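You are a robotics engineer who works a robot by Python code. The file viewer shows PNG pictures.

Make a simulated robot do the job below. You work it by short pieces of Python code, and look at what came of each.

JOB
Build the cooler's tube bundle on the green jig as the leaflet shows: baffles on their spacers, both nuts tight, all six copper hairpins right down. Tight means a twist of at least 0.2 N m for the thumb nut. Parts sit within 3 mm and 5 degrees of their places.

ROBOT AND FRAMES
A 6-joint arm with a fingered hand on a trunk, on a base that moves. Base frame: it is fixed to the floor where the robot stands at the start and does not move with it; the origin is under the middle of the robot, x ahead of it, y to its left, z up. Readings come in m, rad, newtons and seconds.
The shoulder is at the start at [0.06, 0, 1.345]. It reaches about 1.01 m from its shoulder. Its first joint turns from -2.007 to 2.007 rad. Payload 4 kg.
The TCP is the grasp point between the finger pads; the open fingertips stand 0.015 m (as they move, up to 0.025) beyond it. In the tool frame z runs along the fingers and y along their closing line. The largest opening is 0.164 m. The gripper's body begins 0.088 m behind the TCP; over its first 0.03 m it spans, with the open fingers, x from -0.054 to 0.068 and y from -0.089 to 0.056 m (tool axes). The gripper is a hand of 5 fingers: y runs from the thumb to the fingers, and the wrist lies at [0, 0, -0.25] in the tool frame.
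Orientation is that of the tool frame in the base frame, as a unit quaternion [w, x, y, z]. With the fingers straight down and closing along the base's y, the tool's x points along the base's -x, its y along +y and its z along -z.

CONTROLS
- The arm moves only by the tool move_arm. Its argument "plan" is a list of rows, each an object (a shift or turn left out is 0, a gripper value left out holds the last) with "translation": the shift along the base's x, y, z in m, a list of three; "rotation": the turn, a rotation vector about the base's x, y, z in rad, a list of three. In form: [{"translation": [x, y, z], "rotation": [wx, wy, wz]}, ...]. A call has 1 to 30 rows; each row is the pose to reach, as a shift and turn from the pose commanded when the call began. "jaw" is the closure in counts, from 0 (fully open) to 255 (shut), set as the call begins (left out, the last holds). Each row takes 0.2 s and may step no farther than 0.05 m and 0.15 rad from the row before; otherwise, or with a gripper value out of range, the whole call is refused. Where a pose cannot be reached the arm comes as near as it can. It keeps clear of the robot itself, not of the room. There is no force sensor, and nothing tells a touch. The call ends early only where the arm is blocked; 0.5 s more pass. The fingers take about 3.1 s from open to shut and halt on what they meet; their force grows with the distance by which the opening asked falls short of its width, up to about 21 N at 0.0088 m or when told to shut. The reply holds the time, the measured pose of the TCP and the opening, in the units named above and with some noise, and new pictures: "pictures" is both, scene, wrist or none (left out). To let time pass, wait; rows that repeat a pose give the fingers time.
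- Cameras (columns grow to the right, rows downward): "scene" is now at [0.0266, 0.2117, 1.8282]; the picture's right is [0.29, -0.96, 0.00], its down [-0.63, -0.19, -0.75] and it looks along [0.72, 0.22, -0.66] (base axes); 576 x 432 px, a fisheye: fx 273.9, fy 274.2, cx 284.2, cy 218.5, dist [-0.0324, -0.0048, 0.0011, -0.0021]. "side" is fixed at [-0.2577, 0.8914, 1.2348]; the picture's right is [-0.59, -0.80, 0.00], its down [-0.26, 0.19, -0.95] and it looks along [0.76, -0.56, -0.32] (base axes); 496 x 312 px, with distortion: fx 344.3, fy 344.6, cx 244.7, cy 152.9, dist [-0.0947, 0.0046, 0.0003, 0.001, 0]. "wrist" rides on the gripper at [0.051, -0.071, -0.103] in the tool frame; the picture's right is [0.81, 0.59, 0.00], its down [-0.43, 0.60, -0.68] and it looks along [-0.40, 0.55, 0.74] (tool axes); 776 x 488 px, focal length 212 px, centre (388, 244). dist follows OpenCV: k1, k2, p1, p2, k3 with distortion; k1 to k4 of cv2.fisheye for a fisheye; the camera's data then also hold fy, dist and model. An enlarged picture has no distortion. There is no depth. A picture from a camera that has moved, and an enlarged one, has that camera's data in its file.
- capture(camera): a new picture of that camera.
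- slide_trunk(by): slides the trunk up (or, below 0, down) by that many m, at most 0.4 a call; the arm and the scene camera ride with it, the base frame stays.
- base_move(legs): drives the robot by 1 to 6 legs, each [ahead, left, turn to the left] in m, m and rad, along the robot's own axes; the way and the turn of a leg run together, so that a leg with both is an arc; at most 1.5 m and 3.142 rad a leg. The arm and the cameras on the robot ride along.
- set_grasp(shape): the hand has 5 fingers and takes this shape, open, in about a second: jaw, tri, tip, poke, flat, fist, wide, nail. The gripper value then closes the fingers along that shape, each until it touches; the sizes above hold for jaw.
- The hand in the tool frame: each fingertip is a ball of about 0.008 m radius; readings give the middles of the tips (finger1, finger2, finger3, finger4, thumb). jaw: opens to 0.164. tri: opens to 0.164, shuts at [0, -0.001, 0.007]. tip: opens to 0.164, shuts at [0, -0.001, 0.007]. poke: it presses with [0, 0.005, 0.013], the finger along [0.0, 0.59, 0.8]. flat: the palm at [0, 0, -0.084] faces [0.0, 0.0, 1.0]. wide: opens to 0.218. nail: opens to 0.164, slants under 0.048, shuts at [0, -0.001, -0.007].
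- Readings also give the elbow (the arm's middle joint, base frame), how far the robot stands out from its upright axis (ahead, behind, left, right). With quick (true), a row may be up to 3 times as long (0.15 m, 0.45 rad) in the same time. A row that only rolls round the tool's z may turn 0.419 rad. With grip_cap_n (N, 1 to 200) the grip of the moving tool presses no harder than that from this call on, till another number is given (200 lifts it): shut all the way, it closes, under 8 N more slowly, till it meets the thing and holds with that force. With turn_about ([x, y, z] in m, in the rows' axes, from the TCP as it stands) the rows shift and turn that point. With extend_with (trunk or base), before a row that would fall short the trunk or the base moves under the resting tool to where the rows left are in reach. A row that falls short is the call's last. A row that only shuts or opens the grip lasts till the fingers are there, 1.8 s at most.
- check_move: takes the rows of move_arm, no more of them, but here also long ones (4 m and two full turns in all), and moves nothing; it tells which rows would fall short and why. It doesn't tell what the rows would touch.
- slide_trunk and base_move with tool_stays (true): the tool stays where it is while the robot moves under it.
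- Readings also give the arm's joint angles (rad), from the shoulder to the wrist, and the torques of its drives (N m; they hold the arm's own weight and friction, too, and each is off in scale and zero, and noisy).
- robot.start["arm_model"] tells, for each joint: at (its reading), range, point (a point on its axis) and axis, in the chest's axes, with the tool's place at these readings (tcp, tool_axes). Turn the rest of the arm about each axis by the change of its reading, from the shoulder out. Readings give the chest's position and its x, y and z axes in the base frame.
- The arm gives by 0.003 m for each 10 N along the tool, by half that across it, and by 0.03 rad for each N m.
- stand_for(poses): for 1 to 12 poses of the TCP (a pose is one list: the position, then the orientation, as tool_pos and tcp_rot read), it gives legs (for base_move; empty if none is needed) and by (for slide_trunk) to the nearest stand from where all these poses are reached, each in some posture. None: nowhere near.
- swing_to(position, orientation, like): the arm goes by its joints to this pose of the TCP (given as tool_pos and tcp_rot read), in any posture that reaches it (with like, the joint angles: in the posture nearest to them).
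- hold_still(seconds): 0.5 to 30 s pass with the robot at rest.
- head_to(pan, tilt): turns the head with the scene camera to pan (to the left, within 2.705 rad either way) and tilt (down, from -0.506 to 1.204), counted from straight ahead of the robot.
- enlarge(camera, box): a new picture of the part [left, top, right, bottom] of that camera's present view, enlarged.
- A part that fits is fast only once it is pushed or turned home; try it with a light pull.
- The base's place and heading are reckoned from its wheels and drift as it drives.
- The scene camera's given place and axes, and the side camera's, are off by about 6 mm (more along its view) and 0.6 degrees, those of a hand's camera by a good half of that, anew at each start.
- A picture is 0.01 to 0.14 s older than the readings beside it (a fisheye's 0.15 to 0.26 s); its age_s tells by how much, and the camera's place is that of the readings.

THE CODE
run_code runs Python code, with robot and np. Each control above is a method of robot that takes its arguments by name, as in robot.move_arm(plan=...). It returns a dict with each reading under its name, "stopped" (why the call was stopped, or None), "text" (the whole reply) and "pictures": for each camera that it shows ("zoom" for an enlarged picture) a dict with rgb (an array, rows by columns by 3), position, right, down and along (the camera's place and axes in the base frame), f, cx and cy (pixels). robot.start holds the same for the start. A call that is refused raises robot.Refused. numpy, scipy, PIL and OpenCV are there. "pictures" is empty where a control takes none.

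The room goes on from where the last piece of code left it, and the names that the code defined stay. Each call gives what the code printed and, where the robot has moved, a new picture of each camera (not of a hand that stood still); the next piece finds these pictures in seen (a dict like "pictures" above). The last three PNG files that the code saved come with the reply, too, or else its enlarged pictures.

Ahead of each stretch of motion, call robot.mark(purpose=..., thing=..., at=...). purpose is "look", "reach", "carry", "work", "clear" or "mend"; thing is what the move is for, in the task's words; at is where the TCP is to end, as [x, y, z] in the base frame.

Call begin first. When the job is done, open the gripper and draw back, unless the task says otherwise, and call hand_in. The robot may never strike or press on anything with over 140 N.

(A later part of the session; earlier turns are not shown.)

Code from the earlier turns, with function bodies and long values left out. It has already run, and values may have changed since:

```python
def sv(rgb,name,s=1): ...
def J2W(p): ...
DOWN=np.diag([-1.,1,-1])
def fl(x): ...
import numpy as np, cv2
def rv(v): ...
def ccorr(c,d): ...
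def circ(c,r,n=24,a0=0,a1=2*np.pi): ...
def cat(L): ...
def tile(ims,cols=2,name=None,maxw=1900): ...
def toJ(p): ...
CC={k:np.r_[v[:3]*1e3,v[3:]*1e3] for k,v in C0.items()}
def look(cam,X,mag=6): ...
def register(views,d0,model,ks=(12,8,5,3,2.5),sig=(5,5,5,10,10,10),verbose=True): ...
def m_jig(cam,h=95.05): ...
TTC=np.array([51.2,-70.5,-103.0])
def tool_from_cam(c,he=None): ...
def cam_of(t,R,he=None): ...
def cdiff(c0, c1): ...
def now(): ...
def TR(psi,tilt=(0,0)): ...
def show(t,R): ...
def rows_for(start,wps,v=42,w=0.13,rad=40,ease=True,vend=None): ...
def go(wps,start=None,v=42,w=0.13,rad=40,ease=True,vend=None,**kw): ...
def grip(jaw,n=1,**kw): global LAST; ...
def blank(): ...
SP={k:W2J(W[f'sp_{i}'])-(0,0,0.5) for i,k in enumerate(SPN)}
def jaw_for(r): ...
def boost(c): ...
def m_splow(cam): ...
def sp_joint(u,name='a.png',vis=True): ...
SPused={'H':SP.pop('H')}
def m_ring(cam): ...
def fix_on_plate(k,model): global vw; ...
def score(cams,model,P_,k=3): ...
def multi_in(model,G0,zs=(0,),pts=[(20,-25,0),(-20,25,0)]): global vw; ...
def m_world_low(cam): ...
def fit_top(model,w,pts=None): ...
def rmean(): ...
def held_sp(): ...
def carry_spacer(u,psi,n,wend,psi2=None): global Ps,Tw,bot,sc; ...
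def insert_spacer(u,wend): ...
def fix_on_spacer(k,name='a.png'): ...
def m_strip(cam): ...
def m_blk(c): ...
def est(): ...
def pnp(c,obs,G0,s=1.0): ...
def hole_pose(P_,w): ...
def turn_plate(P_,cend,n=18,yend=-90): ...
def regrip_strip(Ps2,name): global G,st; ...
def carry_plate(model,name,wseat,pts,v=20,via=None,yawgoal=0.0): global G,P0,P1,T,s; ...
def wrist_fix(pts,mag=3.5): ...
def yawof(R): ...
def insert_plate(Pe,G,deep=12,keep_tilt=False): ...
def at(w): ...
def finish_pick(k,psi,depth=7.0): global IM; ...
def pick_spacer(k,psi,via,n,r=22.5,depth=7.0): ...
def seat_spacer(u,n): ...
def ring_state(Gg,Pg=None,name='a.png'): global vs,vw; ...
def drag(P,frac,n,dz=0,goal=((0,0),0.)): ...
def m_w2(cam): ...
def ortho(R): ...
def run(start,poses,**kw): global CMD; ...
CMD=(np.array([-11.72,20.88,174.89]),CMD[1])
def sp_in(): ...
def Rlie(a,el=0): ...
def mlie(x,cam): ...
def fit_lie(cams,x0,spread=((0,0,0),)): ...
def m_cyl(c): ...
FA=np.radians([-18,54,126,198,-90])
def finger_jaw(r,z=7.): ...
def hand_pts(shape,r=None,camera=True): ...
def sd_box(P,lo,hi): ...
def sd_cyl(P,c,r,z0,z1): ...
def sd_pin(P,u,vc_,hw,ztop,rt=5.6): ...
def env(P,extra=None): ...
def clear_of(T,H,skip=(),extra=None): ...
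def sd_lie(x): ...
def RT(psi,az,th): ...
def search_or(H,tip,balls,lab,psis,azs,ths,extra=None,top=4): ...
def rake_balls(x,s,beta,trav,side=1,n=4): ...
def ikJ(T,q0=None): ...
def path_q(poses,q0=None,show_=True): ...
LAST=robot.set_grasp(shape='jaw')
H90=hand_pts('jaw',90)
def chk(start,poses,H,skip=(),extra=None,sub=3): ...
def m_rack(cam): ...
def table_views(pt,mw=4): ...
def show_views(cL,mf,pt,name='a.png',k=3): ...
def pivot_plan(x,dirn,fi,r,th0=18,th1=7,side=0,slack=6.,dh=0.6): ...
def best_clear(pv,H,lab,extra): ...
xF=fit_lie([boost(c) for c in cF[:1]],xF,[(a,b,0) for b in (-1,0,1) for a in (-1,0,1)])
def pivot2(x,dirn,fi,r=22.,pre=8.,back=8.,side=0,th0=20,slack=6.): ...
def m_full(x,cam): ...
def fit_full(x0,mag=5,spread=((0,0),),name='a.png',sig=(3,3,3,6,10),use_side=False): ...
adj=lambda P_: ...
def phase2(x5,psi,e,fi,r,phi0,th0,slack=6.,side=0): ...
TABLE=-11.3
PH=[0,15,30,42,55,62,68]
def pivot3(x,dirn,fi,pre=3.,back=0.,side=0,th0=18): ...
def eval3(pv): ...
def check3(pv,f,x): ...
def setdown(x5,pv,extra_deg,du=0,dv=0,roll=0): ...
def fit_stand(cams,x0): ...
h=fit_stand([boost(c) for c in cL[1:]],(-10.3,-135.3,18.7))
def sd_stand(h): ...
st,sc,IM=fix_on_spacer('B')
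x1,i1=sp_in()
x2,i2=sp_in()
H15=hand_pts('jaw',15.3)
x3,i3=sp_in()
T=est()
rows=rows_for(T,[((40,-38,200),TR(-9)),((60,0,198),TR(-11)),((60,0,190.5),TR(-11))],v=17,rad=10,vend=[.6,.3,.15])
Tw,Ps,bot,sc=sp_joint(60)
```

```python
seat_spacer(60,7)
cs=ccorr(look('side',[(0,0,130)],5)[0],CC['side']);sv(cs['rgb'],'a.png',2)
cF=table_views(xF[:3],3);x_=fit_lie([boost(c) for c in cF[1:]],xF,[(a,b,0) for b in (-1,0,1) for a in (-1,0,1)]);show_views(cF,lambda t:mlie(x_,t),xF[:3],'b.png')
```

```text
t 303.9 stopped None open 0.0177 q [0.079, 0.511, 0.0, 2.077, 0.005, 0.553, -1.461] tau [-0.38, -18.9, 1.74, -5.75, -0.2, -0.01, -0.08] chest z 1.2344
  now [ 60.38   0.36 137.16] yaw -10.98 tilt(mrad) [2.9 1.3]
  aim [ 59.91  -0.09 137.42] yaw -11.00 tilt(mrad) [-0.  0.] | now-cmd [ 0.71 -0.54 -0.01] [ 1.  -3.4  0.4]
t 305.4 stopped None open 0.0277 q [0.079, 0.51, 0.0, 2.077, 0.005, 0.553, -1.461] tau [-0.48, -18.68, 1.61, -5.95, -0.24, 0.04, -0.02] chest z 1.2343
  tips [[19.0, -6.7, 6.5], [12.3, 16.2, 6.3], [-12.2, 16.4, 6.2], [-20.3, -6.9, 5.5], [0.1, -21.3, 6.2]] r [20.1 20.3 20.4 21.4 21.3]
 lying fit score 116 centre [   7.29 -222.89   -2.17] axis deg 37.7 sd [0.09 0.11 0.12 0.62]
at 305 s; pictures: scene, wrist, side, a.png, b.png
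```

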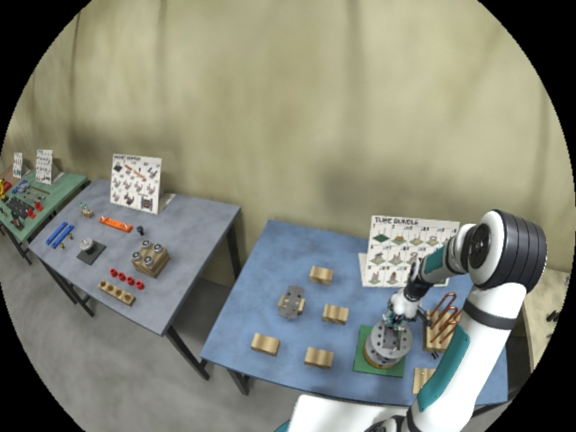

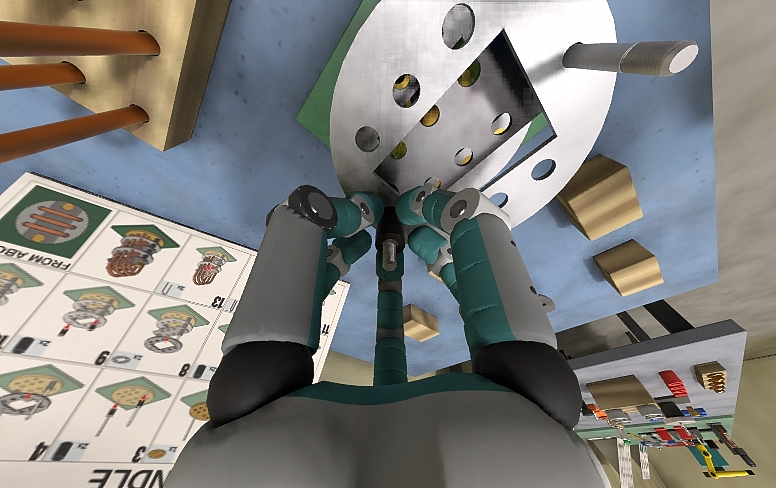

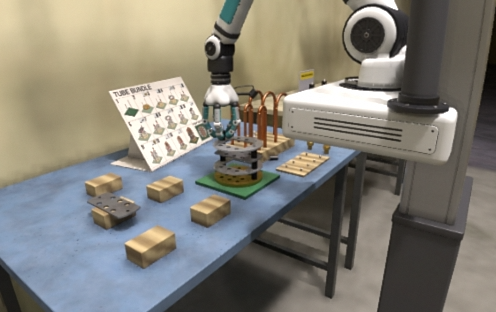

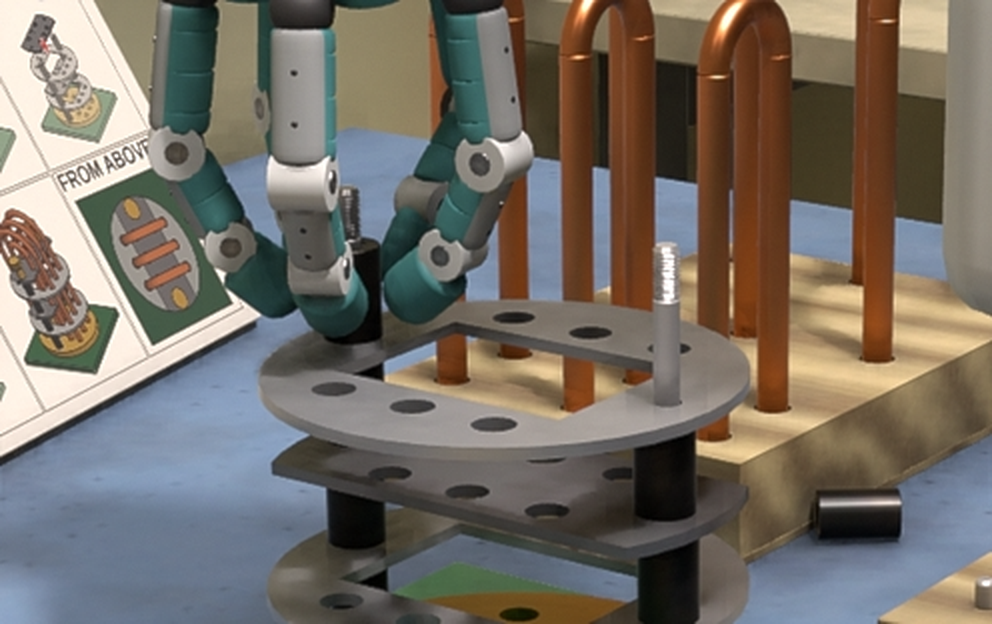

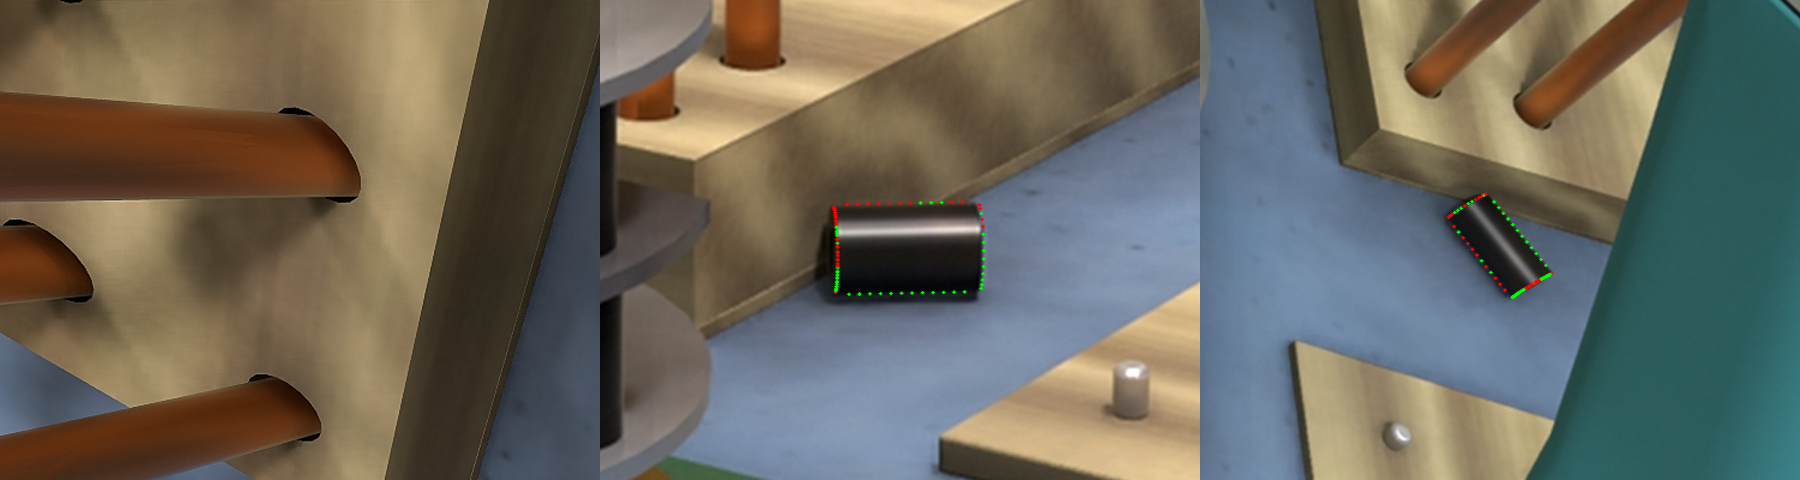

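```python
xF=np.array([7.4,-223.1,-2.2,65.8]);a=xF[3]*1e-2;eF=np.array([np.cos(a),np.sin(a),0]);nF=np.array([-np.sin(a),np.cos(a),0])
def rakeF(trav,beta=30,s0=-3):
    b=np.radians(beta);p=xF[:3]-nF*(17.1*np.cos(b))+(0,0,17.1*np.sin(b));return [p+s0*eF-nF*2.2]+[p+nF*t+eF*s0*max(0,1-t/20) for t in np.linspace(0,trav,8)]
bF=rakeF(56);print(np.round(bF[0],1),np.round(bF[-1],1));tj=np.array([90*np.cos(FA[3]),90*np.sin(FA[3]),7])
for o in search_or(H90,tj,bF,'f4.2',range(0,46,4),(-90,-60,-30,0,30,60,90),(0,2,4,6),top=6): print(o)
for tr in (50,56,62):
    x=xF+np.r_[nF*tr,0];pv=pivot3(x,-1,1,pre=0,back=0)
    print(tr,np.round(x[:2],1),round(pv['psi']),[clear_of((pv['at'](0)[0]+(0,0,z),pv['at'](0)[1]),hand_pts('jaw',25.5),[('f2.2','table')]) for z in (20,0)])
blank()
```

```text
[  15.4 -238.4    6.3] [ -17.8 -190.5    6.3]
((np.float64(1.2), 'pegs', 'f5.2'), 24, -90, 0)
((np.float64(1.2), 'pegs', 'f5.2'), 24, -60, 0)
((np.float64(1.2), 'pegs', 'f5.2'), 24, -30, 0)
((np.float64(1.2), 'pegs', 'f5.2'), 24, 0, 0)
((np.float64(1.2), 'pegs', 'f5.2'), 24, 30, 0)
((np.float64(1.2), 'pegs', 'f5.2'), 24, 60, 0)
50 [ -23.2 -183.5] -88 [(np.float64(-1.2), 'pins', 'palm'), (np.float64(-6.7), 'rack', 'f3.1')]
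56 [ -26.8 -178.8] -88 [(np.float64(2.4), 'pins', 'palm'), (np.float64(-4.4), 'rack', 'f3.1')]
62 [ -30.5 -174. ] -88 [(np.float64(6.8), 'pins', 'palm'), (np.float64(-1.1), 'rack', 'f3.1')]
at 305 s; pictures: z.png
```

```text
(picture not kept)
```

```python
Rk=TR(24);bF=rakeF(63);p0=bF[0]-Rk@tj;print(p0)
robot.mark(purpose='mend',thing='last fallen spacer, rolled clear of the rack',at=fl(J2W(bF[-1]-Rk@tj)))
T=est();rows=rows_for(T,[((60,0,210),TR(-11)),((-72,-90,205),TR(12)),((p0[0]-3,p0[1],190),Rk),(p0+(0,0,100),Rk),(p0+(0,0,24),Rk)],v=42,rad=35)
print(len(rows));assert chk(rows[2],rows[3:],H90,(),{'F':sd_lie(xF)})>0.8;path_q(rows)
run(T,rows,jaw=0);assert LAST['stopped'] is None;print(np.round(np.array(LAST['fingertips'])*1e3,1).tolist())
vq=look('wrist',[(-60,-150,0),(-40,-100,0),(20,-300,20)],3.5)
mm=lambda c:cat([m_rack(0),m_jig(0)]);T=est();d0=cdiff(vq[0],cam_of(*T));dw,sd=register(vq,d0,mm,ks=(10,6,4,3),sig=(1.5,1.5,1,2,2,2));print(show(*tool_from_cam(ccorr(vq[0],dw))),'est',T[0])
cF=table_views(xF[:3],3);show_views(cF,lambda t:cat([mlie(xF,t),m_rack(0),circ(bF[0]+(0,0,24),8,24)]),xF[:3]+(0,-5,10),k=None)
```

```text
[ -74.079 -247.8     13.35 ]
16
  clearance (np.float64(1.5), 'rack', 'f4.2')
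  q end [ 0.73  0.73 -0.    2.1   0.    0.31 -2.72] max step [0.1  0.1  0.   0.09 0.   0.09 0.19] min [ 2.07  0.    0.31 -2.72] max [ 2.39  0.    0.69 -1.46]
t 309.6 stopped None open 0.1637 q [0.726, 0.728, 0.0, 2.103, -0.01, 0.312, -2.702] tau [-0.78, -20.39, 1.66, -4.22, -0.31, 0.1, -0.04] chest z 1.2333
  now [ -75.63 -248.03   36.33] yaw 23.98 tilt(mrad) [-0.5  5.3]
  aim [ -74.08 -247.8    37.35] yaw 24.00 tilt(mrad) [0. 0.] | now-cmd [-1.31 -1.21 -0.77] [ 0.6  0.3 -0.3]
[[86.3, -28.2, 6.8], [52.4, 73.6, 6.0], [-53.1, 73.0, 6.6], [-85.8, -27.6, 7.3], [0.2, -89.0, 5.7]]
 fit: [(67, 84, 0.53), (78, 99, 0.44), (6, 6, 0.14)]
[ -75.3  -248.94   37.4 ] yaw 23.60 tilt(mrad) [-3.9  5. ] est [ -73.1625 -248.5634   37.7216]
at 310 s; pictures: scene, wrist, side, a.png
```

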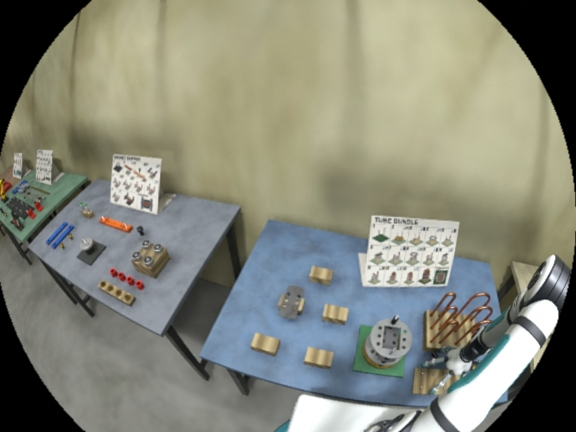

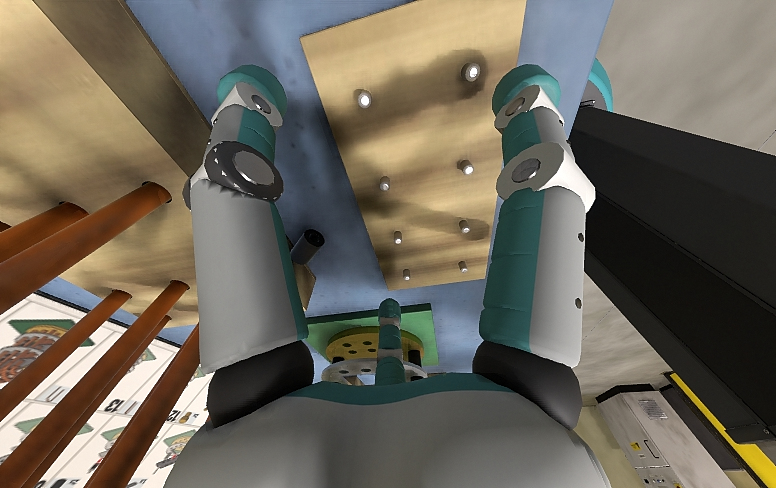

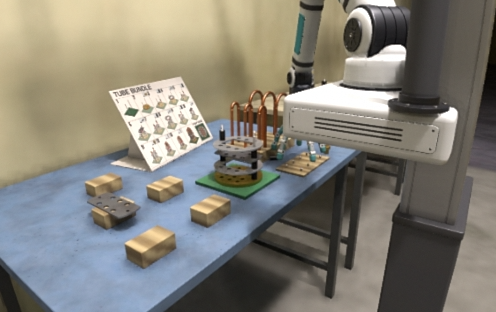

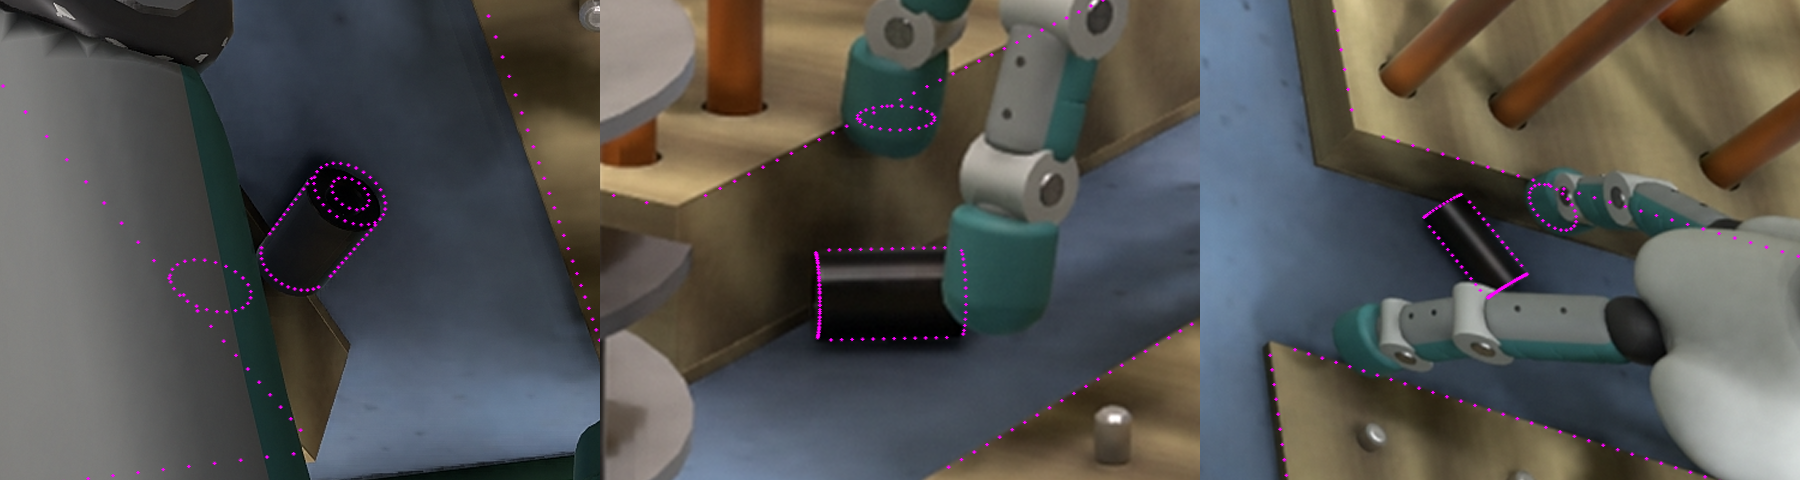

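```python
T=(np.array([-74.0,-248.2,37.5]),Rk)
rows=[(p0+(0,0,z),Rk) for z in (21,14,7,2,0)]+rows_for((p0,Rk),[(b_-Rk@tj,Rk) for b_ in bF[1:]],v=6,rad=3);print(len(rows))
run(T,rows);assert LAST['stopped'] is None
xe=xF+np.r_[nF*61,0];cL=table_views(xe[:3],3)
x_=fit_lie([boost(c) for c in cL],xe,[(a*nF[0],a*nF[1],c) for a in (-4,0,4,8) for c in (-20,0,20)]);show_views(cL,lambda t:cat([mlie(x_,t),m_rack(0)]),xe[:3])
```

```text
19
t 313.9 stopped None open 0.1637 q [0.681, 0.733, 0.0, 2.265, -0.026, 0.143, -2.642] tau [-0.87, -17.47, 1.73, -0.82, -0.16, 0.63, -0.1] chest z 1.2333
  now [-111.07 -193.89   12.69] yaw 23.88 tilt(mrad) [-2.9  2.1]
  aim [-111.58 -194.38   13.35] yaw 24.00 tilt(mrad) [0. 0.] | now-cmd [ 0.84 -0.89 -0.26] [-1.7 -2.9 -2. ]
 lying fit score 35 centre [ -27.34 -174.08   -2.49] axis deg 25.0 sd [0.09 0.14 0.12 0.79]
at 314 s; pictures: scene, wrist, side, a.png
```

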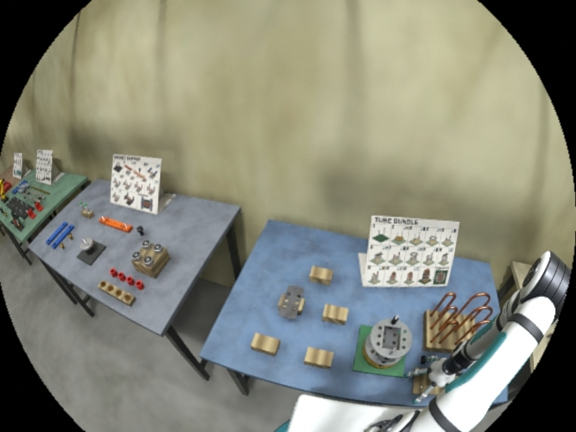

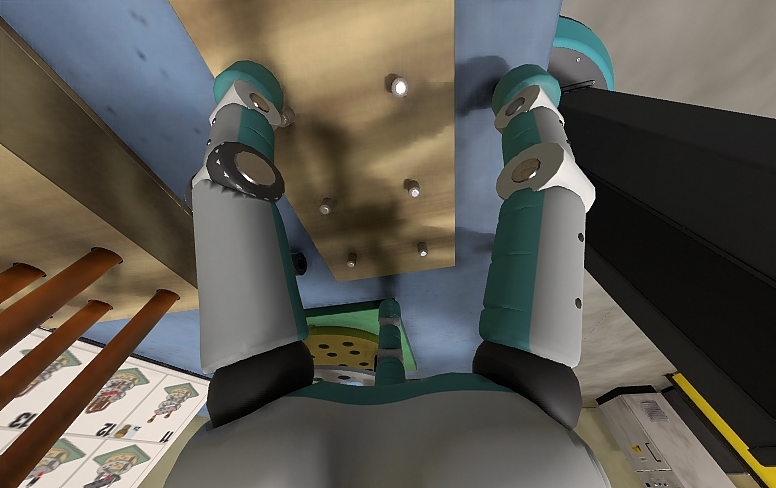

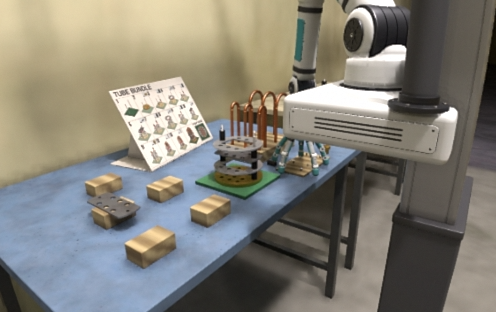

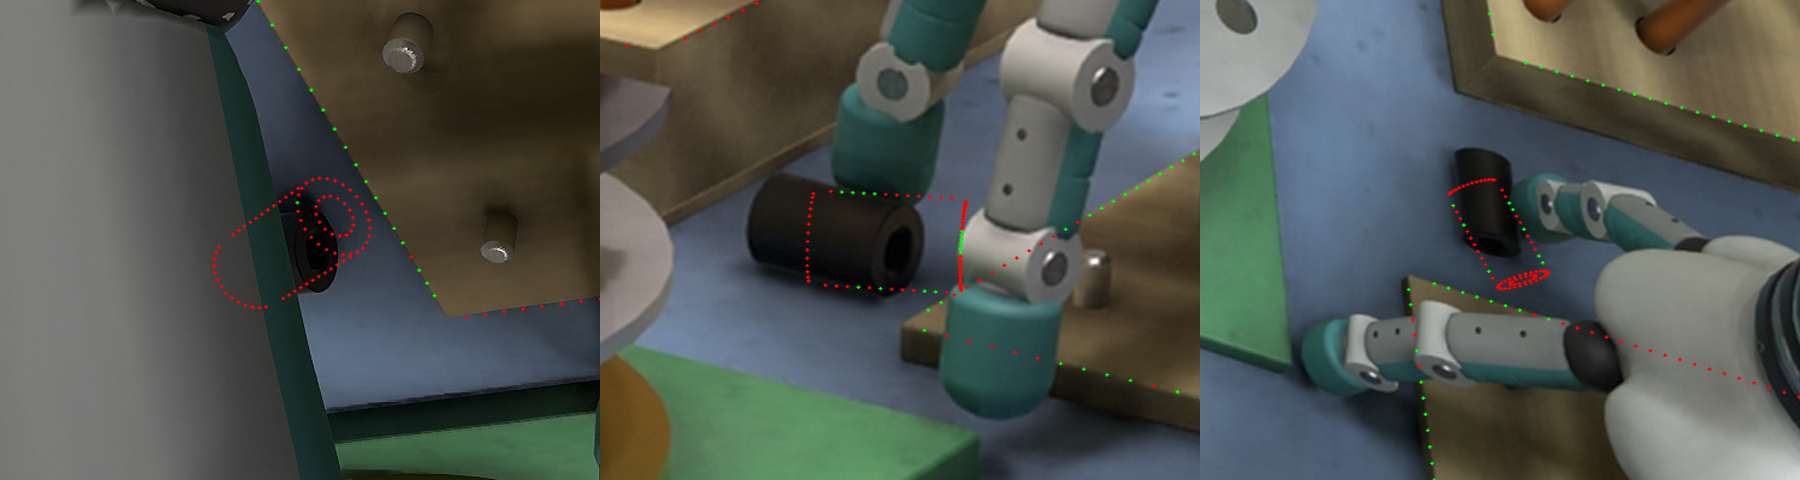

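```python
print(np.round(np.array(LAST['fingertips'])*1e3,1).tolist())
x_=fit_lie([boost(c) for c in cL[1:]],[-17,-169,-2.2,18],[(a,b,c) for a in (-2,0,2) for b in(-2,0,2) for c in (-8,8)]);show_views(cL,lambda t:cat([mlie(x_,t),m_rack(0)]),x_[:3])
xS=x_.copy();xS[2]=-2.2;xF=None
for dv in (0,10,20,30):
  for da in (0,):
    x=xS+(-dv*.17,dv,0,da)
    for dirn in (-1,1):
        pv=pivot3(x,dirn,1,pre=0,back=0);print(dv,dirn,np.round(x[:2],1),round(pv['psi']),[clear_of((pv['at'](0)[0]+(0,0,z),pv['at'](0)[1]),hand_pts('jaw',25.5,False),[('f2.2','table')]) for z in (20,0)])
```

```text
[[86.3, -28.2, 6.8], [52.4, 73.6, 6.0], [-53.1, 73.0, 6.6], [-84.8, -28.3, 5.0], [-0.7, -91.8, 6.2]]
 lying fit score 123 centre [ -16.63 -171.89   -2.47] axis deg -3.3 sd [0.08 0.12 0.09 0.57]
0 -1 [ -16.6 -171.9] -129 [(np.float64(-9.1), 'pins', 'palm'), (np.float64(-14.9), 'rack', 'f2.1')]
0 1 [ -16.6 -171.9] 51 [(np.float64(10.4), 'rack', 'f5.2'), (np.float64(-2.0), 'board', 'f2.2')]
10 -1 [ -18.3 -161.9] -129 [(np.float64(-3.3), 'rack', 'f2.2'), (np.float64(-5.3), 'rack', 'f2.1')]
10 1 [ -18.3 -161.9] 51 [(np.float64(12.0), 'rack', 'f5.2'), (np.float64(-3.2), 'board', 'f2.2')]
20 -1 [ -20.  -151.9] -129 [(np.float64(6.6), 'rack', 'f2.2'), (np.float64(3.4), 'table', 'f1.2')]
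20 1 [ -20.  -151.9] 51 [(np.float64(13.1), 'board', 'f2.2'), (np.float64(-4.4), 'board', 'f2.2')]
30 -1 [ -21.7 -141.9] -129 [(np.float64(3.2), 'stack', 'f1.1'), (np.float64(3.2), 'stack', 'f1.1')]
30 1 [ -21.7 -141.9] 51 [(np.float64(10.8), 'stack', 'f3.1'), (np.float64(-5.0), 'board', 'f2.2')]
at 314 s; pictures: a.png
```

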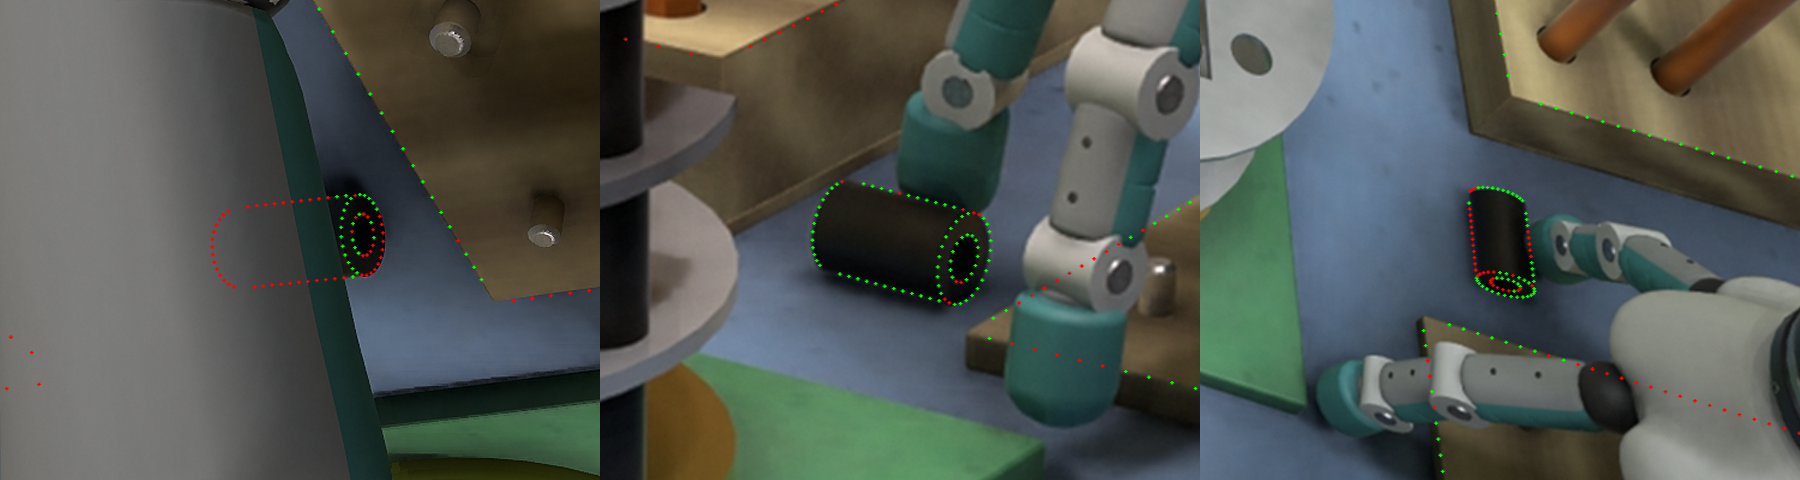

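```python
T=est();b_now=T[0]+T[1]@tj;print(b_now)
a=xS[3]*1e-2;eS=np.array([np.cos(a),np.sin(a),0]);nS=np.array([-np.sin(a),np.cos(a),0]);R2_=RT(24,0,10)
b1=xS[:3]+2.0*eS-nS*(15.4+3.5)+(0,0,7.3);b2=b1+nS*(3.5+24)
wp=[(b_now+(2,-5,0.3)-RT(24,0,3)@tj,RT(24,0,3)),(b1-R2_@tj,R2_),(b2-R2_@tj,R2_)]
rows=rows_for(T,wp,v=6,w=0.07,rad=3);print(len(rows))
for P_ in rows: print(clear_of(P_,H90),end=' ')
path_q(rows)
blank()
```

```text
[ -21.4321 -185.3014    6.4908]
11
(np.float64(-3.3), 'pegs', 'f5.2') (np.float64(-0.1), 'pegs', 'f5.2') (np.float64(2.4), 'pegs', 'f5.2') (np.float64(4.2), 'pegs', 'f5.2') (np.float64(2.6), 'pegs', 'f5.2') (np.float64(0.8), 'pegs', 'f5.2') (np.float64(1.0), 'pegs', 'f5.2') (np.float64(3.0), 'pegs', 'f5.2') (np.float64(5.3), 'pegs', 'f5.2') (np.float64(6.8), 'pegs', 'f5.2') (np.float64(7.6), 'pegs', 'f5.2')   q end [ 0.55  0.73  0.    2.19 -0.25  0.39 -2.31] max step [0.03 0.01 0.   0.04 0.08 0.09 0.1 ] min [ 2.15 -0.25  0.14 -2.64] max [ 2.26 -0.03  0.4  -2.31]
at 314 s; pictures: z.png
```

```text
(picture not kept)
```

```python
run(T,rows);assert LAST['stopped'] is None;print(np.round(np.array(LAST['fingertips'])*1e3,1).tolist())
xe=xS+np.r_[nS*23,0];cL=table_views(xe[:3],3)
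x_=fit_lie([boost(c) for c in cL[1:]],xe,[(a,b,c) for a in (-2,2) for b in(-3,0,3) for c in (-25,0,25,50)]);show_views(cL,lambda t:cat([mlie(x_,t),m_rack(0)]),xe[:3])
```

```text
t 316.3 stopped None open 0.1636 q [0.555, 0.73, 0.0, 2.189, -0.243, 0.384, -2.313] tau [-0.27, -18.51, 1.78, -3.13, -0.12, 0.39, -0.12] chest z 1.2333
  now [-101.57 -171.41   27.36] yaw 24.01 tilt(mrad) [  2.  175.6]
  aim [-101.07 -172.83   27.54] yaw 24.00 tilt(mrad) [  0.  174.5] | now-cmd [ 0.47 -0.29  0.37] [ 3.1 -3.9 -0.2]
[[86.3, -28.2, 6.8], [52.4, 73.6, 6.0], [-53.1, 73.0, 6.6], [-84.8, -28.3, 5.0], [-0.2, -90.0, 7.8]]
 lying fit score 67 centre [ -14.88 -149.69   -2.97] axis deg 22.1 sd [0.11 0.2  0.13 1.01]
at 316 s; pictures: scene, wrist, side, a.png
```

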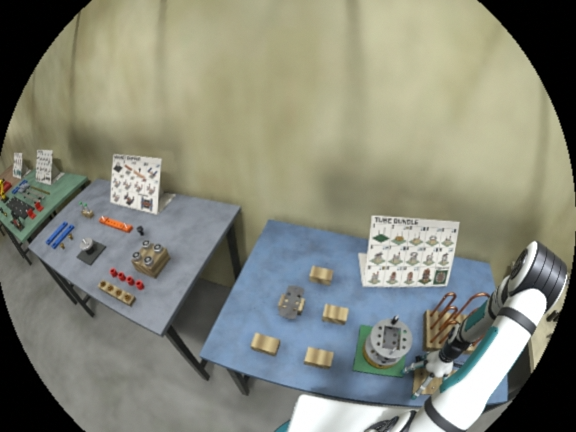

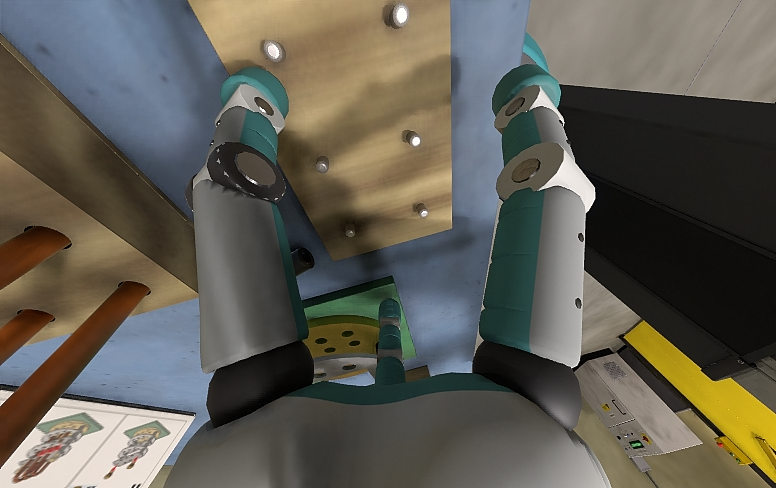

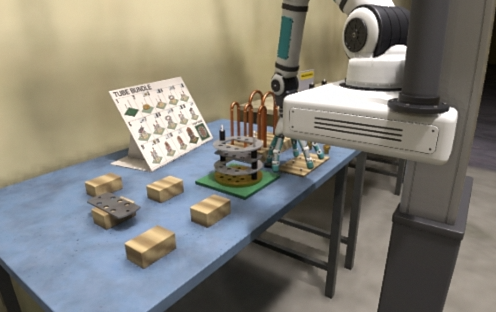

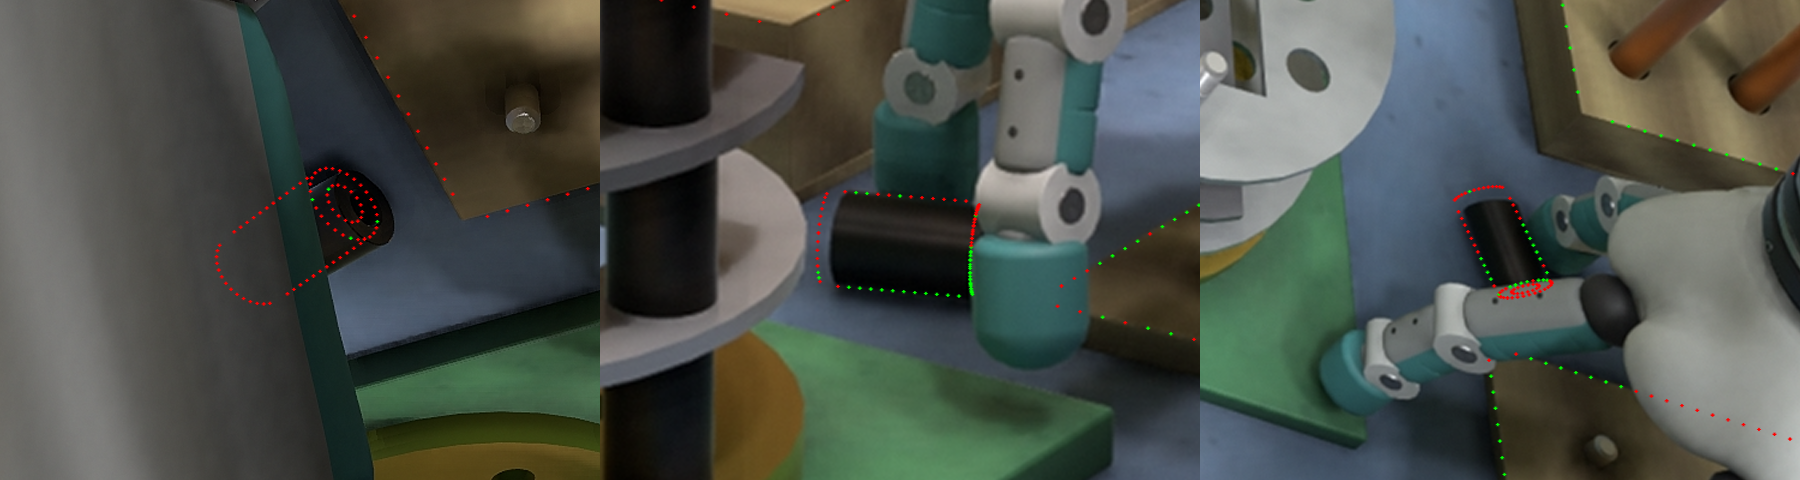

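```python
xS=fit_lie([boost(c) for c in cL[1:]],[-18.5,-151,-2.2,38],[(a,b,0) for a in (-1,0,1) for b in(-1,0,1)]);xS[2]=-2.2
GA2=[11.5,12.5,15,18.5,22,23.5,24.5];RA2=[20.3,20,19.3,18.3,17.5,17.2,17]
def pivot4(x,Aend=(-9,-131),aend=258.,fi=1):
    a0=np.degrees(x[3]*1e-2)+180;A0=np.array([x[0],x[1],TABLE])+15*np.array([np.cos(np.radians(a0)),np.sin(np.radians(a0)),0]);L=36.3;Rr=9.15
    def geo(f):
        k=min(1,f/48);k=k*k*(3-2*k)*.5+k*.5;a=a0+(aend-a0)*k;return a,np.array([np.cos(np.radians(a)),np.sin(np.radians(a)),0]),A0*(1-k)+np.array([*Aend,TABLE])*k
    def at(f):
        a,e,A=geo(f);bk=a+180;psi=(bk-(180-np.degrees(FA[fi]))+180)%360-180;F=np.radians(f);Le=L-min(1.8,f/4);r=np.interp(f,PH,RA2) if f>0 else 22
        tj=np.array([r*np.cos(FA[fi]),r*np.sin(FA[fi]),6.6-min(1.6,f/5)]);R=RT(psi,bk,np.interp(f,PH,GA2)-f)
        return A+(-Le*np.cos(F)+Rr*np.sin(F))*e+(0,0,Le*np.sin(F)+Rr*np.cos(F)+0.1+0.2*np.sin(F))-R@tj,R
    return dict(at=at,geo=geo,fi=fi)
sk=[('f2.2','table')]
for Aend in ((-9,-131),(-12,-140),(-14,-146)):
    pv=pivot4(xS,Aend);print(Aend,[(f,float(c[0]),c[1],c[2]) for f,c in [(f,clear_of(pv['at'](f),hand_pts('jaw',np.interp(f,PH,RA2)),sk)) for f in (6,14,22,30,38,46,56,68)]])
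pv=pivot4(xS,(-12,-140));P0_=pv['at'](0);print(show(*P0_),[clear_of((P0_[0]+(0,0,z),P0_[1]),hand_pts('jaw',25.5),sk,{'S':sd_lie(xS)}) for z in (27,12,0)])
T=est();ps0=np.degrees(yawof(P0_[1]@DOWN))
rows=rows_for(T,[(T[0]+(0,-3,12),T[1]),((-100,-185,70),RT(5,0,8)),((-62,-175,75),RT(ps0+25,10,8)),(P0_[0]+(-8,-3,40),RT(ps0+3,20,10)),(P0_[0]+(0,0,27),P0_[1])],v=16,w=0.145,rad=8,vend=[.7,.4]);print(len(rows))
print([float(min(clear_of(P_,hand_pts('jaw',max(25.5,90-5.3*max(0,i-lag))),(),{'S':sd_lie(xS)})[0] for lag in (-1,1))) for i,P_ in enumerate(rows)])
Q=path_q(rows+[P0_]+[pv['at'](f) for f in range(4,69,4)])
blank()
```

```text
lying fit score 55 centre [ -19.08 -149.47   -2.63] axis deg 7.0 sd [0.12 0.15 0.12 0.81]
(-9, -131) [(6, -5.8, 'stack', 'cam'), (14, 4.2, 'rack', 'f3.1'), (22, 3.1, 'rack', 'f3.1'), (30, 6.2, 'table', 'f4.2'), (38, 6.7, 'table', 'f4.2'), (46, 6.9, 'table', 'f5.2'), (56, 6.6, 'table', 'f4.2'), (68, 4.9, 'table', 'f4.2')]
(-12, -140) [(6, -5.4, 'stack', 'cam'), (14, 4.9, 'rack', 'f3.1'), (22, 2.0, 'rack', 'f3.1'), (30, 6.1, 'rack', 'f3.1'), (38, 6.7, 'table', 'f4.2'), (46, 6.9, 'table', 'f5.2'), (56, 6.6, 'table', 'f4.2'), (68, 3.2, 'rack', 'f3.1')]
(-14, -146) [(6, -5.2, 'stack', 'cam'), (14, 5.3, 'board', 'f5.2'), (22, 2.0, 'rack', 'f3.1'), (30, 3.8, 'rack', 'f3.1'), (38, 6.7, 'table', 'f4.2'), (46, 6.9, 'table', 'f5.2'), (56, 5.8, 'rack', 'f3.1'), (68, 0.9, 'rack', 'f3.1')]
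[ -18.03 -149.34    8.8 ] yaw -118.99 tilt(mrad) [-24.5 199.2] [(np.float64(6.1), 'stack', 'f1.1'), (np.float64(1.6), 'S', 'f2.2'), (np.float64(-7.2), 'stack', 'cam')]
21
[3.3, 17.6, 33.2, 38.8, 42.6, 44.0, 42.1, 42.5, 44.6, 40.0, 37.8, 37.1, 39.4, 43.5, 42.9, 41.7, 33.8, 20.5, 9.6, 6.8, 6.1]
  q end [ 0.8   1.04 -0.    1.77  0.76  0.97 -2.18] max step [0.04 0.07 0.   0.05 0.33 0.09 0.48] min [ 1.77 -0.25  0.19 -2.32] max [2.22 0.91 0.97 0.3 ]
at 316 s; pictures: z.png
```

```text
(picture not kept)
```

```python
xS=np.array([-18.5,-151,-2.2,38.]);pv=pivot4(xS,(-11,-138));P0_=pv['at'](0);print(show(*P0_),[clear_of((P0_[0]+(0,0,z),P0_[1]),hand_pts('jaw',25.5),sk,{'S':sd_lie(xS)}) for z in (27,12,0)])
T=est();ps0=np.degrees(yawof(P0_[1]@DOWN))
rows=rows_for(T,[(T[0]+(0,-3,12),T[1]),((-98,-183,66),RT(5,0,8)),((-58,-172,68),RT(ps0+25,10,8)),(P0_[0]+(-8,-3,40),RT(ps0+3,20,10)),(P0_[0]+(0,0,27),P0_[1])],v=16,w=0.145,rad=8,vend=[.7,.4]);print(len(rows))
cl=[float(min(clear_of(P_,hand_pts('jaw',max(25.5,90-5.3*max(0,i-lag))),(),{'S':sd_lie(xS)})[0] for lag in (-1,1))) for i,P_ in enumerate(rows)];print(cl);assert min(cl[1:])>3
robot.mark(purpose='mend',thing='last fallen spacer, tipped upright',at=fl(J2W(pv['at'](68)[0])))
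run(T,rows,jaw=jaw_for(25.5));assert LAST['stopped'] is None;print(np.round(np.array(LAST['fingertips'])*1e3,1).tolist())
cL=table_views(xS[:3],4)
x_=fit_lie([boost(c) for c in cL[:2]],xS,[(a,b,c) for a in (-1.5,0,1.5) for b in(-1.5,0,1.5) for c in (-6,6)]);show_views(cL,lambda t:cat([mlie(x_,t)]),xS[:3])
```

```text
[ -17.52 -150.61    8.8 ] yaw -104.23 tilt(mrad) [-74.4 186.4] [(np.float64(4.1), 'pins', 'palm'), (np.float64(1.6), 'S', 'f2.2'), (np.float64(-4.1), 'rack', 'f3.1')]
19
[1.8, 14.6, 30.7, 36.1, 39.4, 41.9, 38.5, 37.4, 38.1, 34.5, 32.1, 30.3, 30.8, 33.4, 27.3, 18.4, 10.9, 6.3, 4.1]
t 320.4 stopped None open 0.0346 q [0.38, 0.773, 0.0, 2.016, -0.274, 0.513, 0.12] tau [0.07, -20.92, 1.63, -3.75, -0.15, 0.3, -0.08] chest z 1.234
  now [ -18.32 -148.48   36.72] yaw -104.20 tilt(mrad) [-71.2 186.3]
  aim [ -17.52 -150.61   35.8 ] yaw -104.23 tilt(mrad) [-74.4 186.4] | now-cmd [0.08 0.48 1.42] [-1.2  2.2  0.8]
[[23.4, -7.5, 5.7], [14.1, 21.3, 6.0], [-15.2, 20.2, 7.0], [-24.4, -8.2, 6.1], [0.1, -24.5, 7.4]]
 lying fit score 105 centre [ -18.95 -148.63   -2.56] axis deg 15.1 sd [0.04 0.06 0.08 0.37]
at 320 s; pictures: scene, wrist, side, a.png
```

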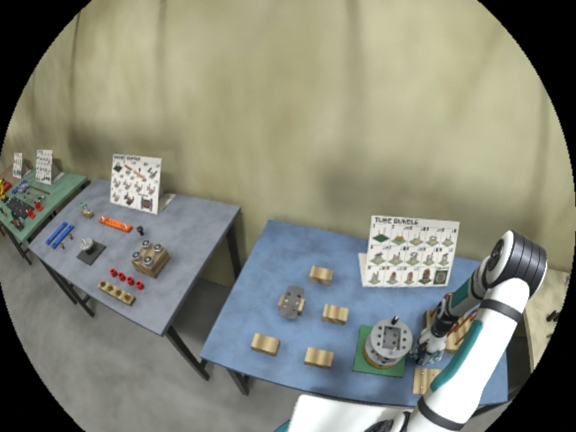

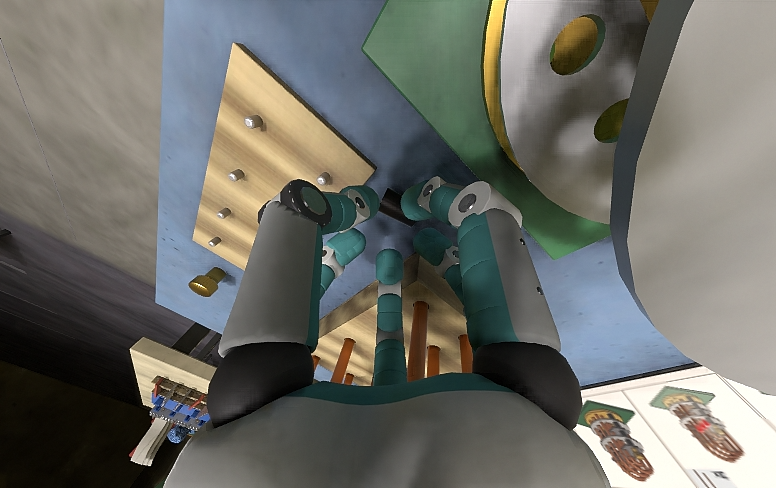

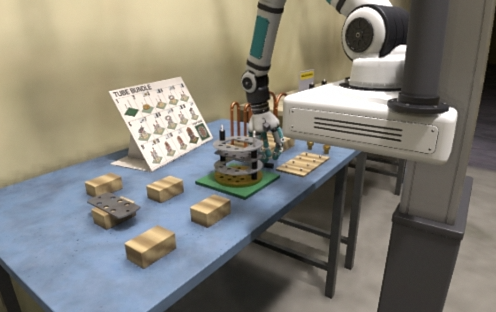

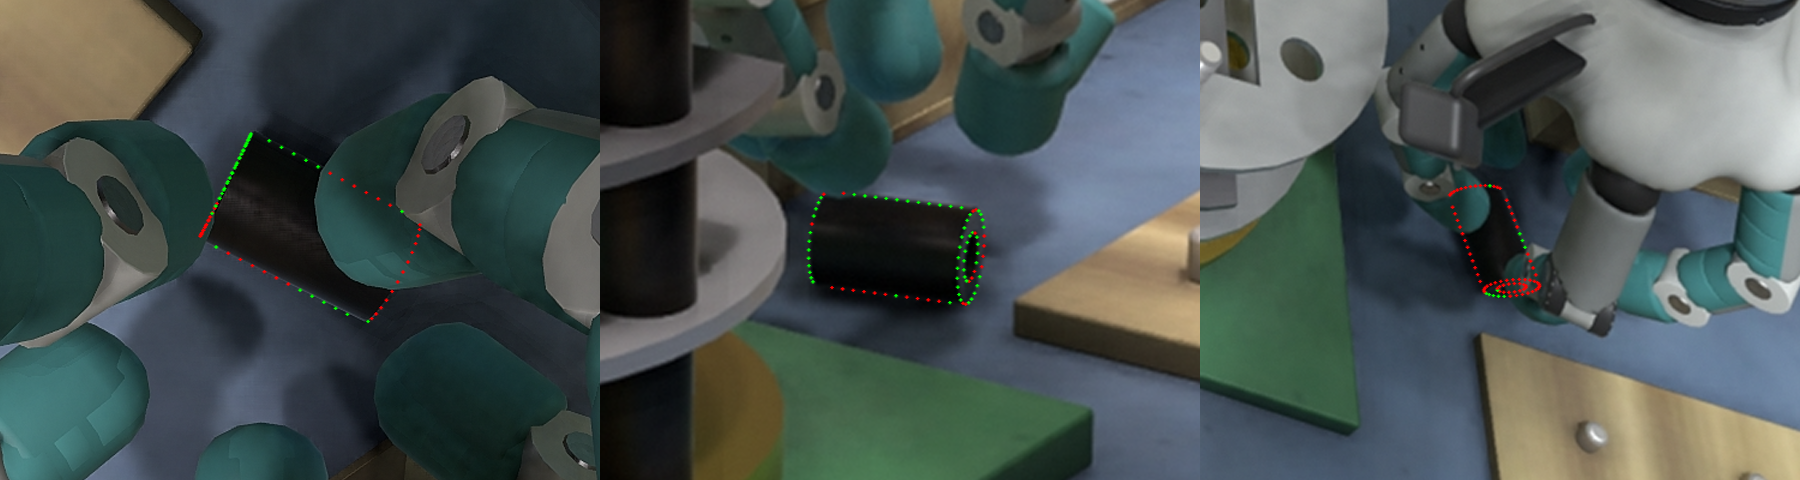

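```python
xS=np.array([x_[0],x_[1],-2.2,x_[3]])
for ax_ in (15,17,19,21):
    x=xS.copy();x[3]=np.radians(ax_)*100;pv=pivot4(x,(-10,-135));P0_=pv['at'](0);H=hand_pts('jaw',25.5);P=P0_[0]+H[0]@P0_[1].T
    print(ax_,{k:round(float((d-H[1]).min()),1) for k,d in env(P).items()},[(f,float(c[0]),c[1],c[2]) for f,c in [(f,clear_of(pv['at'](f),hand_pts('jaw',np.interp(f,PH,RA2)),sk)) for f in (3,8,14,22,30,68)]])
blank()
```

```text
15 {'table': -0.0, 'board': 4.7, 'pegs': 26.2, 'rack': 0.5, 'jig': 10.0, 'stack': -6.8, 'pins': 5.5, 'nuts': 198.3} [(3, -4.5, 'stack', 'cam'), (8, 2.6, 'rack', 'f3.1'), (14, 1.5, 'rack', 'f3.1'), (22, 2.8, 'rack', 'f3.1'), (30, 6.2, 'table', 'f5.2'), (68, 4.5, 'board', 'f5.1')]
17 {'table': -0.0, 'board': 4.5, 'pegs': 27.2, 'rack': -0.8, 'jig': 9.9, 'stack': -6.0, 'pins': 5.4, 'nuts': 197.4} [(3, -2.7, 'stack', 'cam'), (8, 1.7, 'rack', 'f3.1'), (14, 0.9, 'rack', 'f3.1'), (22, 3.0, 'rack', 'f3.1'), (30, 6.2, 'table', 'f5.2'), (68, 4.5, 'board', 'f5.1')]
19 {'table': -0.0, 'board': 4.3, 'pegs': 28.2, 'rack': -2.1, 'jig': 9.8, 'stack': -4.8, 'pins': 5.5, 'nuts': 196.6} [(3, -0.6, 'stack', 'cam'), (8, 0.9, 'rack', 'f3.1'), (14, 0.3, 'rack', 'f3.1'), (22, 3.2, 'rack', 'f3.1'), (30, 6.2, 'table', 'f4.2'), (68, 4.5, 'board', 'f5.1')]
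21 {'table': -0.0, 'board': 4.1, 'pegs': 29.1, 'rack': -3.3, 'jig': 9.8, 'stack': -3.1, 'pins': 5.8, 'nuts': 195.8} [(3, -1.0, 'rack', 'f3.1'), (8, 0.1, 'rack', 'f3.1'), (14, -0.2, 'rack', 'f3.1'), (22, 3.4, 'rack', 'f3.1'), (30, 6.2, 'table', 'f5.2'), (68, 4.5, 'board', 'f5.1')]
at 320 s; pictures: z.png
```

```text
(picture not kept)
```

```python
x=xS+(-0.2,1.2,0,1.5);pv0=pivot4(x,(-10,-135))
def at4(f):
    p,R=pv0['at'](f);a,e,A=pv0['geo'](f);Q=rv(np.radians(-2.3*max(0,1-f/16))*e);c=p+R@np.array([0,0,6.6]);return c+Q@(p-c),Q@R
P0_=at4(0);H=hand_pts('jaw',25.5);P=P0_[0]+H[0]@P0_[1].T;print({k:round(float((d-H[1]).min()),1) for k,d in env(P).items()},'lens height',(P0_[0]+P0_[1]@TTC)[2])
assert (P0_[0]+P0_[1]@TTC)[2]>120
T=est();run(T,[(P0_[0]+(0,0,z),P0_[1]) for z in (23,14,6,1.5,0)]);assert LAST['stopped'] is None and abs(now()[0][2]-P0_[0][2])<2.2
print(np.round(np.array(LAST['fingertips'])*1e3,1).tolist())
T=est();run(T,[T,T]+[at4(f) for f in (2,5,9,13,18,23,28,32,36)],jaw=jaw_for(20.0),grip_cap_n=3);assert LAST['stopped'] is None
pv=dict(e=pv0['geo'](36)[1],fi=1);x5=check3(pv,37,xS)
```

```text
{'table': -0.0, 'board': 4.9, 'pegs': 26.3, 'rack': -1.2, 'jig': 10.7, 'stack': -2.4, 'pins': 3.2, 'nuts': 196.9} lens height 118.34152507978179
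Traceback (most recent call last):
  File "code139", line 5, in <module>
    assert (P0_[0]+P0_[1]@TTC)[2]>120
           ^^^^^^^^^^^^^^^^^^^^^^^^^^
AssertionError
at 320 s; pictures: none, as the robot has not moved
```

```python
def at4(f):
    p,R=pv0['at'](f);a,e,A=pv0['geo'](f);Q=rv(np.radians(-3.6*max(0,1-f/16))*e);c=p+R@np.array([0,0,6.6]);return c+Q@(p-c)+(0,0,0.3*max(0,1-f/16)),Q@R
P0_=at4(0);P=P0_[0]+H[0]@P0_[1].T;print({k:round(float((d-H[1]).min()),1) for k,d in env(P).items()},'lens height',(P0_[0]+P0_[1]@TTC)[2])
assert (P0_[0]+P0_[1]@TTC)[2]>120
T=est();run(T,[(P0_[0]+(0,0,z),P0_[1]) for z in (23,14,6,1.5,0)]);assert LAST['stopped'] is None and abs(now()[0][2]-P0_[0][2])<2.2
print(np.round(np.array(LAST['fingertips'])*1e3,1).tolist())
T=est();run(T,[T,T]+[at4(f) for f in (2,5,9,13,18,23,28,32,36)],jaw=jaw_for(20.0),grip_cap_n=3);assert LAST['stopped'] is None
pv=dict(e=pv0['geo'](36)[1],fi=1);x5=check3(pv,37,xS)
```

```text
{'table': 0.3, 'board': 5.5, 'pegs': 26.4, 'rack': -2.0, 'jig': 11.7, 'stack': 0.3, 'pins': 1.7, 'nuts': 195.7} lens height 120.38736034973908
t 321.7 stopped None open 0.0346 q [0.408, 0.859, 0.0, 1.951, -0.152, 0.531, 0.075] tau [-0.18, -21.66, 1.7, -3.5, -0.16, 0.26, -0.11] chest z 1.234
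  now [ -19.69 -147.18    8.  ] yaw -109.74 tilt(mrad) [  5.6 210.2]
  aim [ -18.02 -147.53    9.09] yaw -109.70 tilt(mrad) [  4.4 210.1] | now-cmd [-0.87 -1.08 -0.62] [-3.3  2.7  0. ]
[[23.4, -7.5, 5.7], [14.1, 21.3, 6.0], [-15.2, 20.2, 7.0], [-24.4, -8.2, 6.1], [0.1, -24.5, 7.4]]
Traceback (most recent call last):
  File "code140", line 7, in <module>
    T=est();run(T,[T,T]+[at4(f) for f in (2,5,9,13,18,23,28,32,36)],jaw=jaw_for(20.0),grip_cap_n=3);assert LAST['stopped'] is None
            ~~~^^^^^^^^^^^^^^^^^^^^^^^^^^^^^^^^^^^^^^^^^^^^^^^^^^^^^^^^^^^^^^^^^^^^^^^^^^^^^^^^^^^^
  File "code85", line 8, in run
    r=_run(start,poses,**kw);CMD=new;T=now();print('  aim',show(*poses[-1]),'| now-cmd',np.round(T[0]-CMD[0],2),np.round(Rot.from_matrix(T[1]@CMD[1].T).as_rotvec()*1e3,1));return r
  File "code15", line 68, in run
    LAST=robot.move_arm(plan=pl,**kw);LOG.append(LAST);brief(LAST);print('  now',show(*now()));return LAST
Refused: row 8 steps farther than a row can; nothing moved
at 322 s; pictures: scene, wrist, side
```

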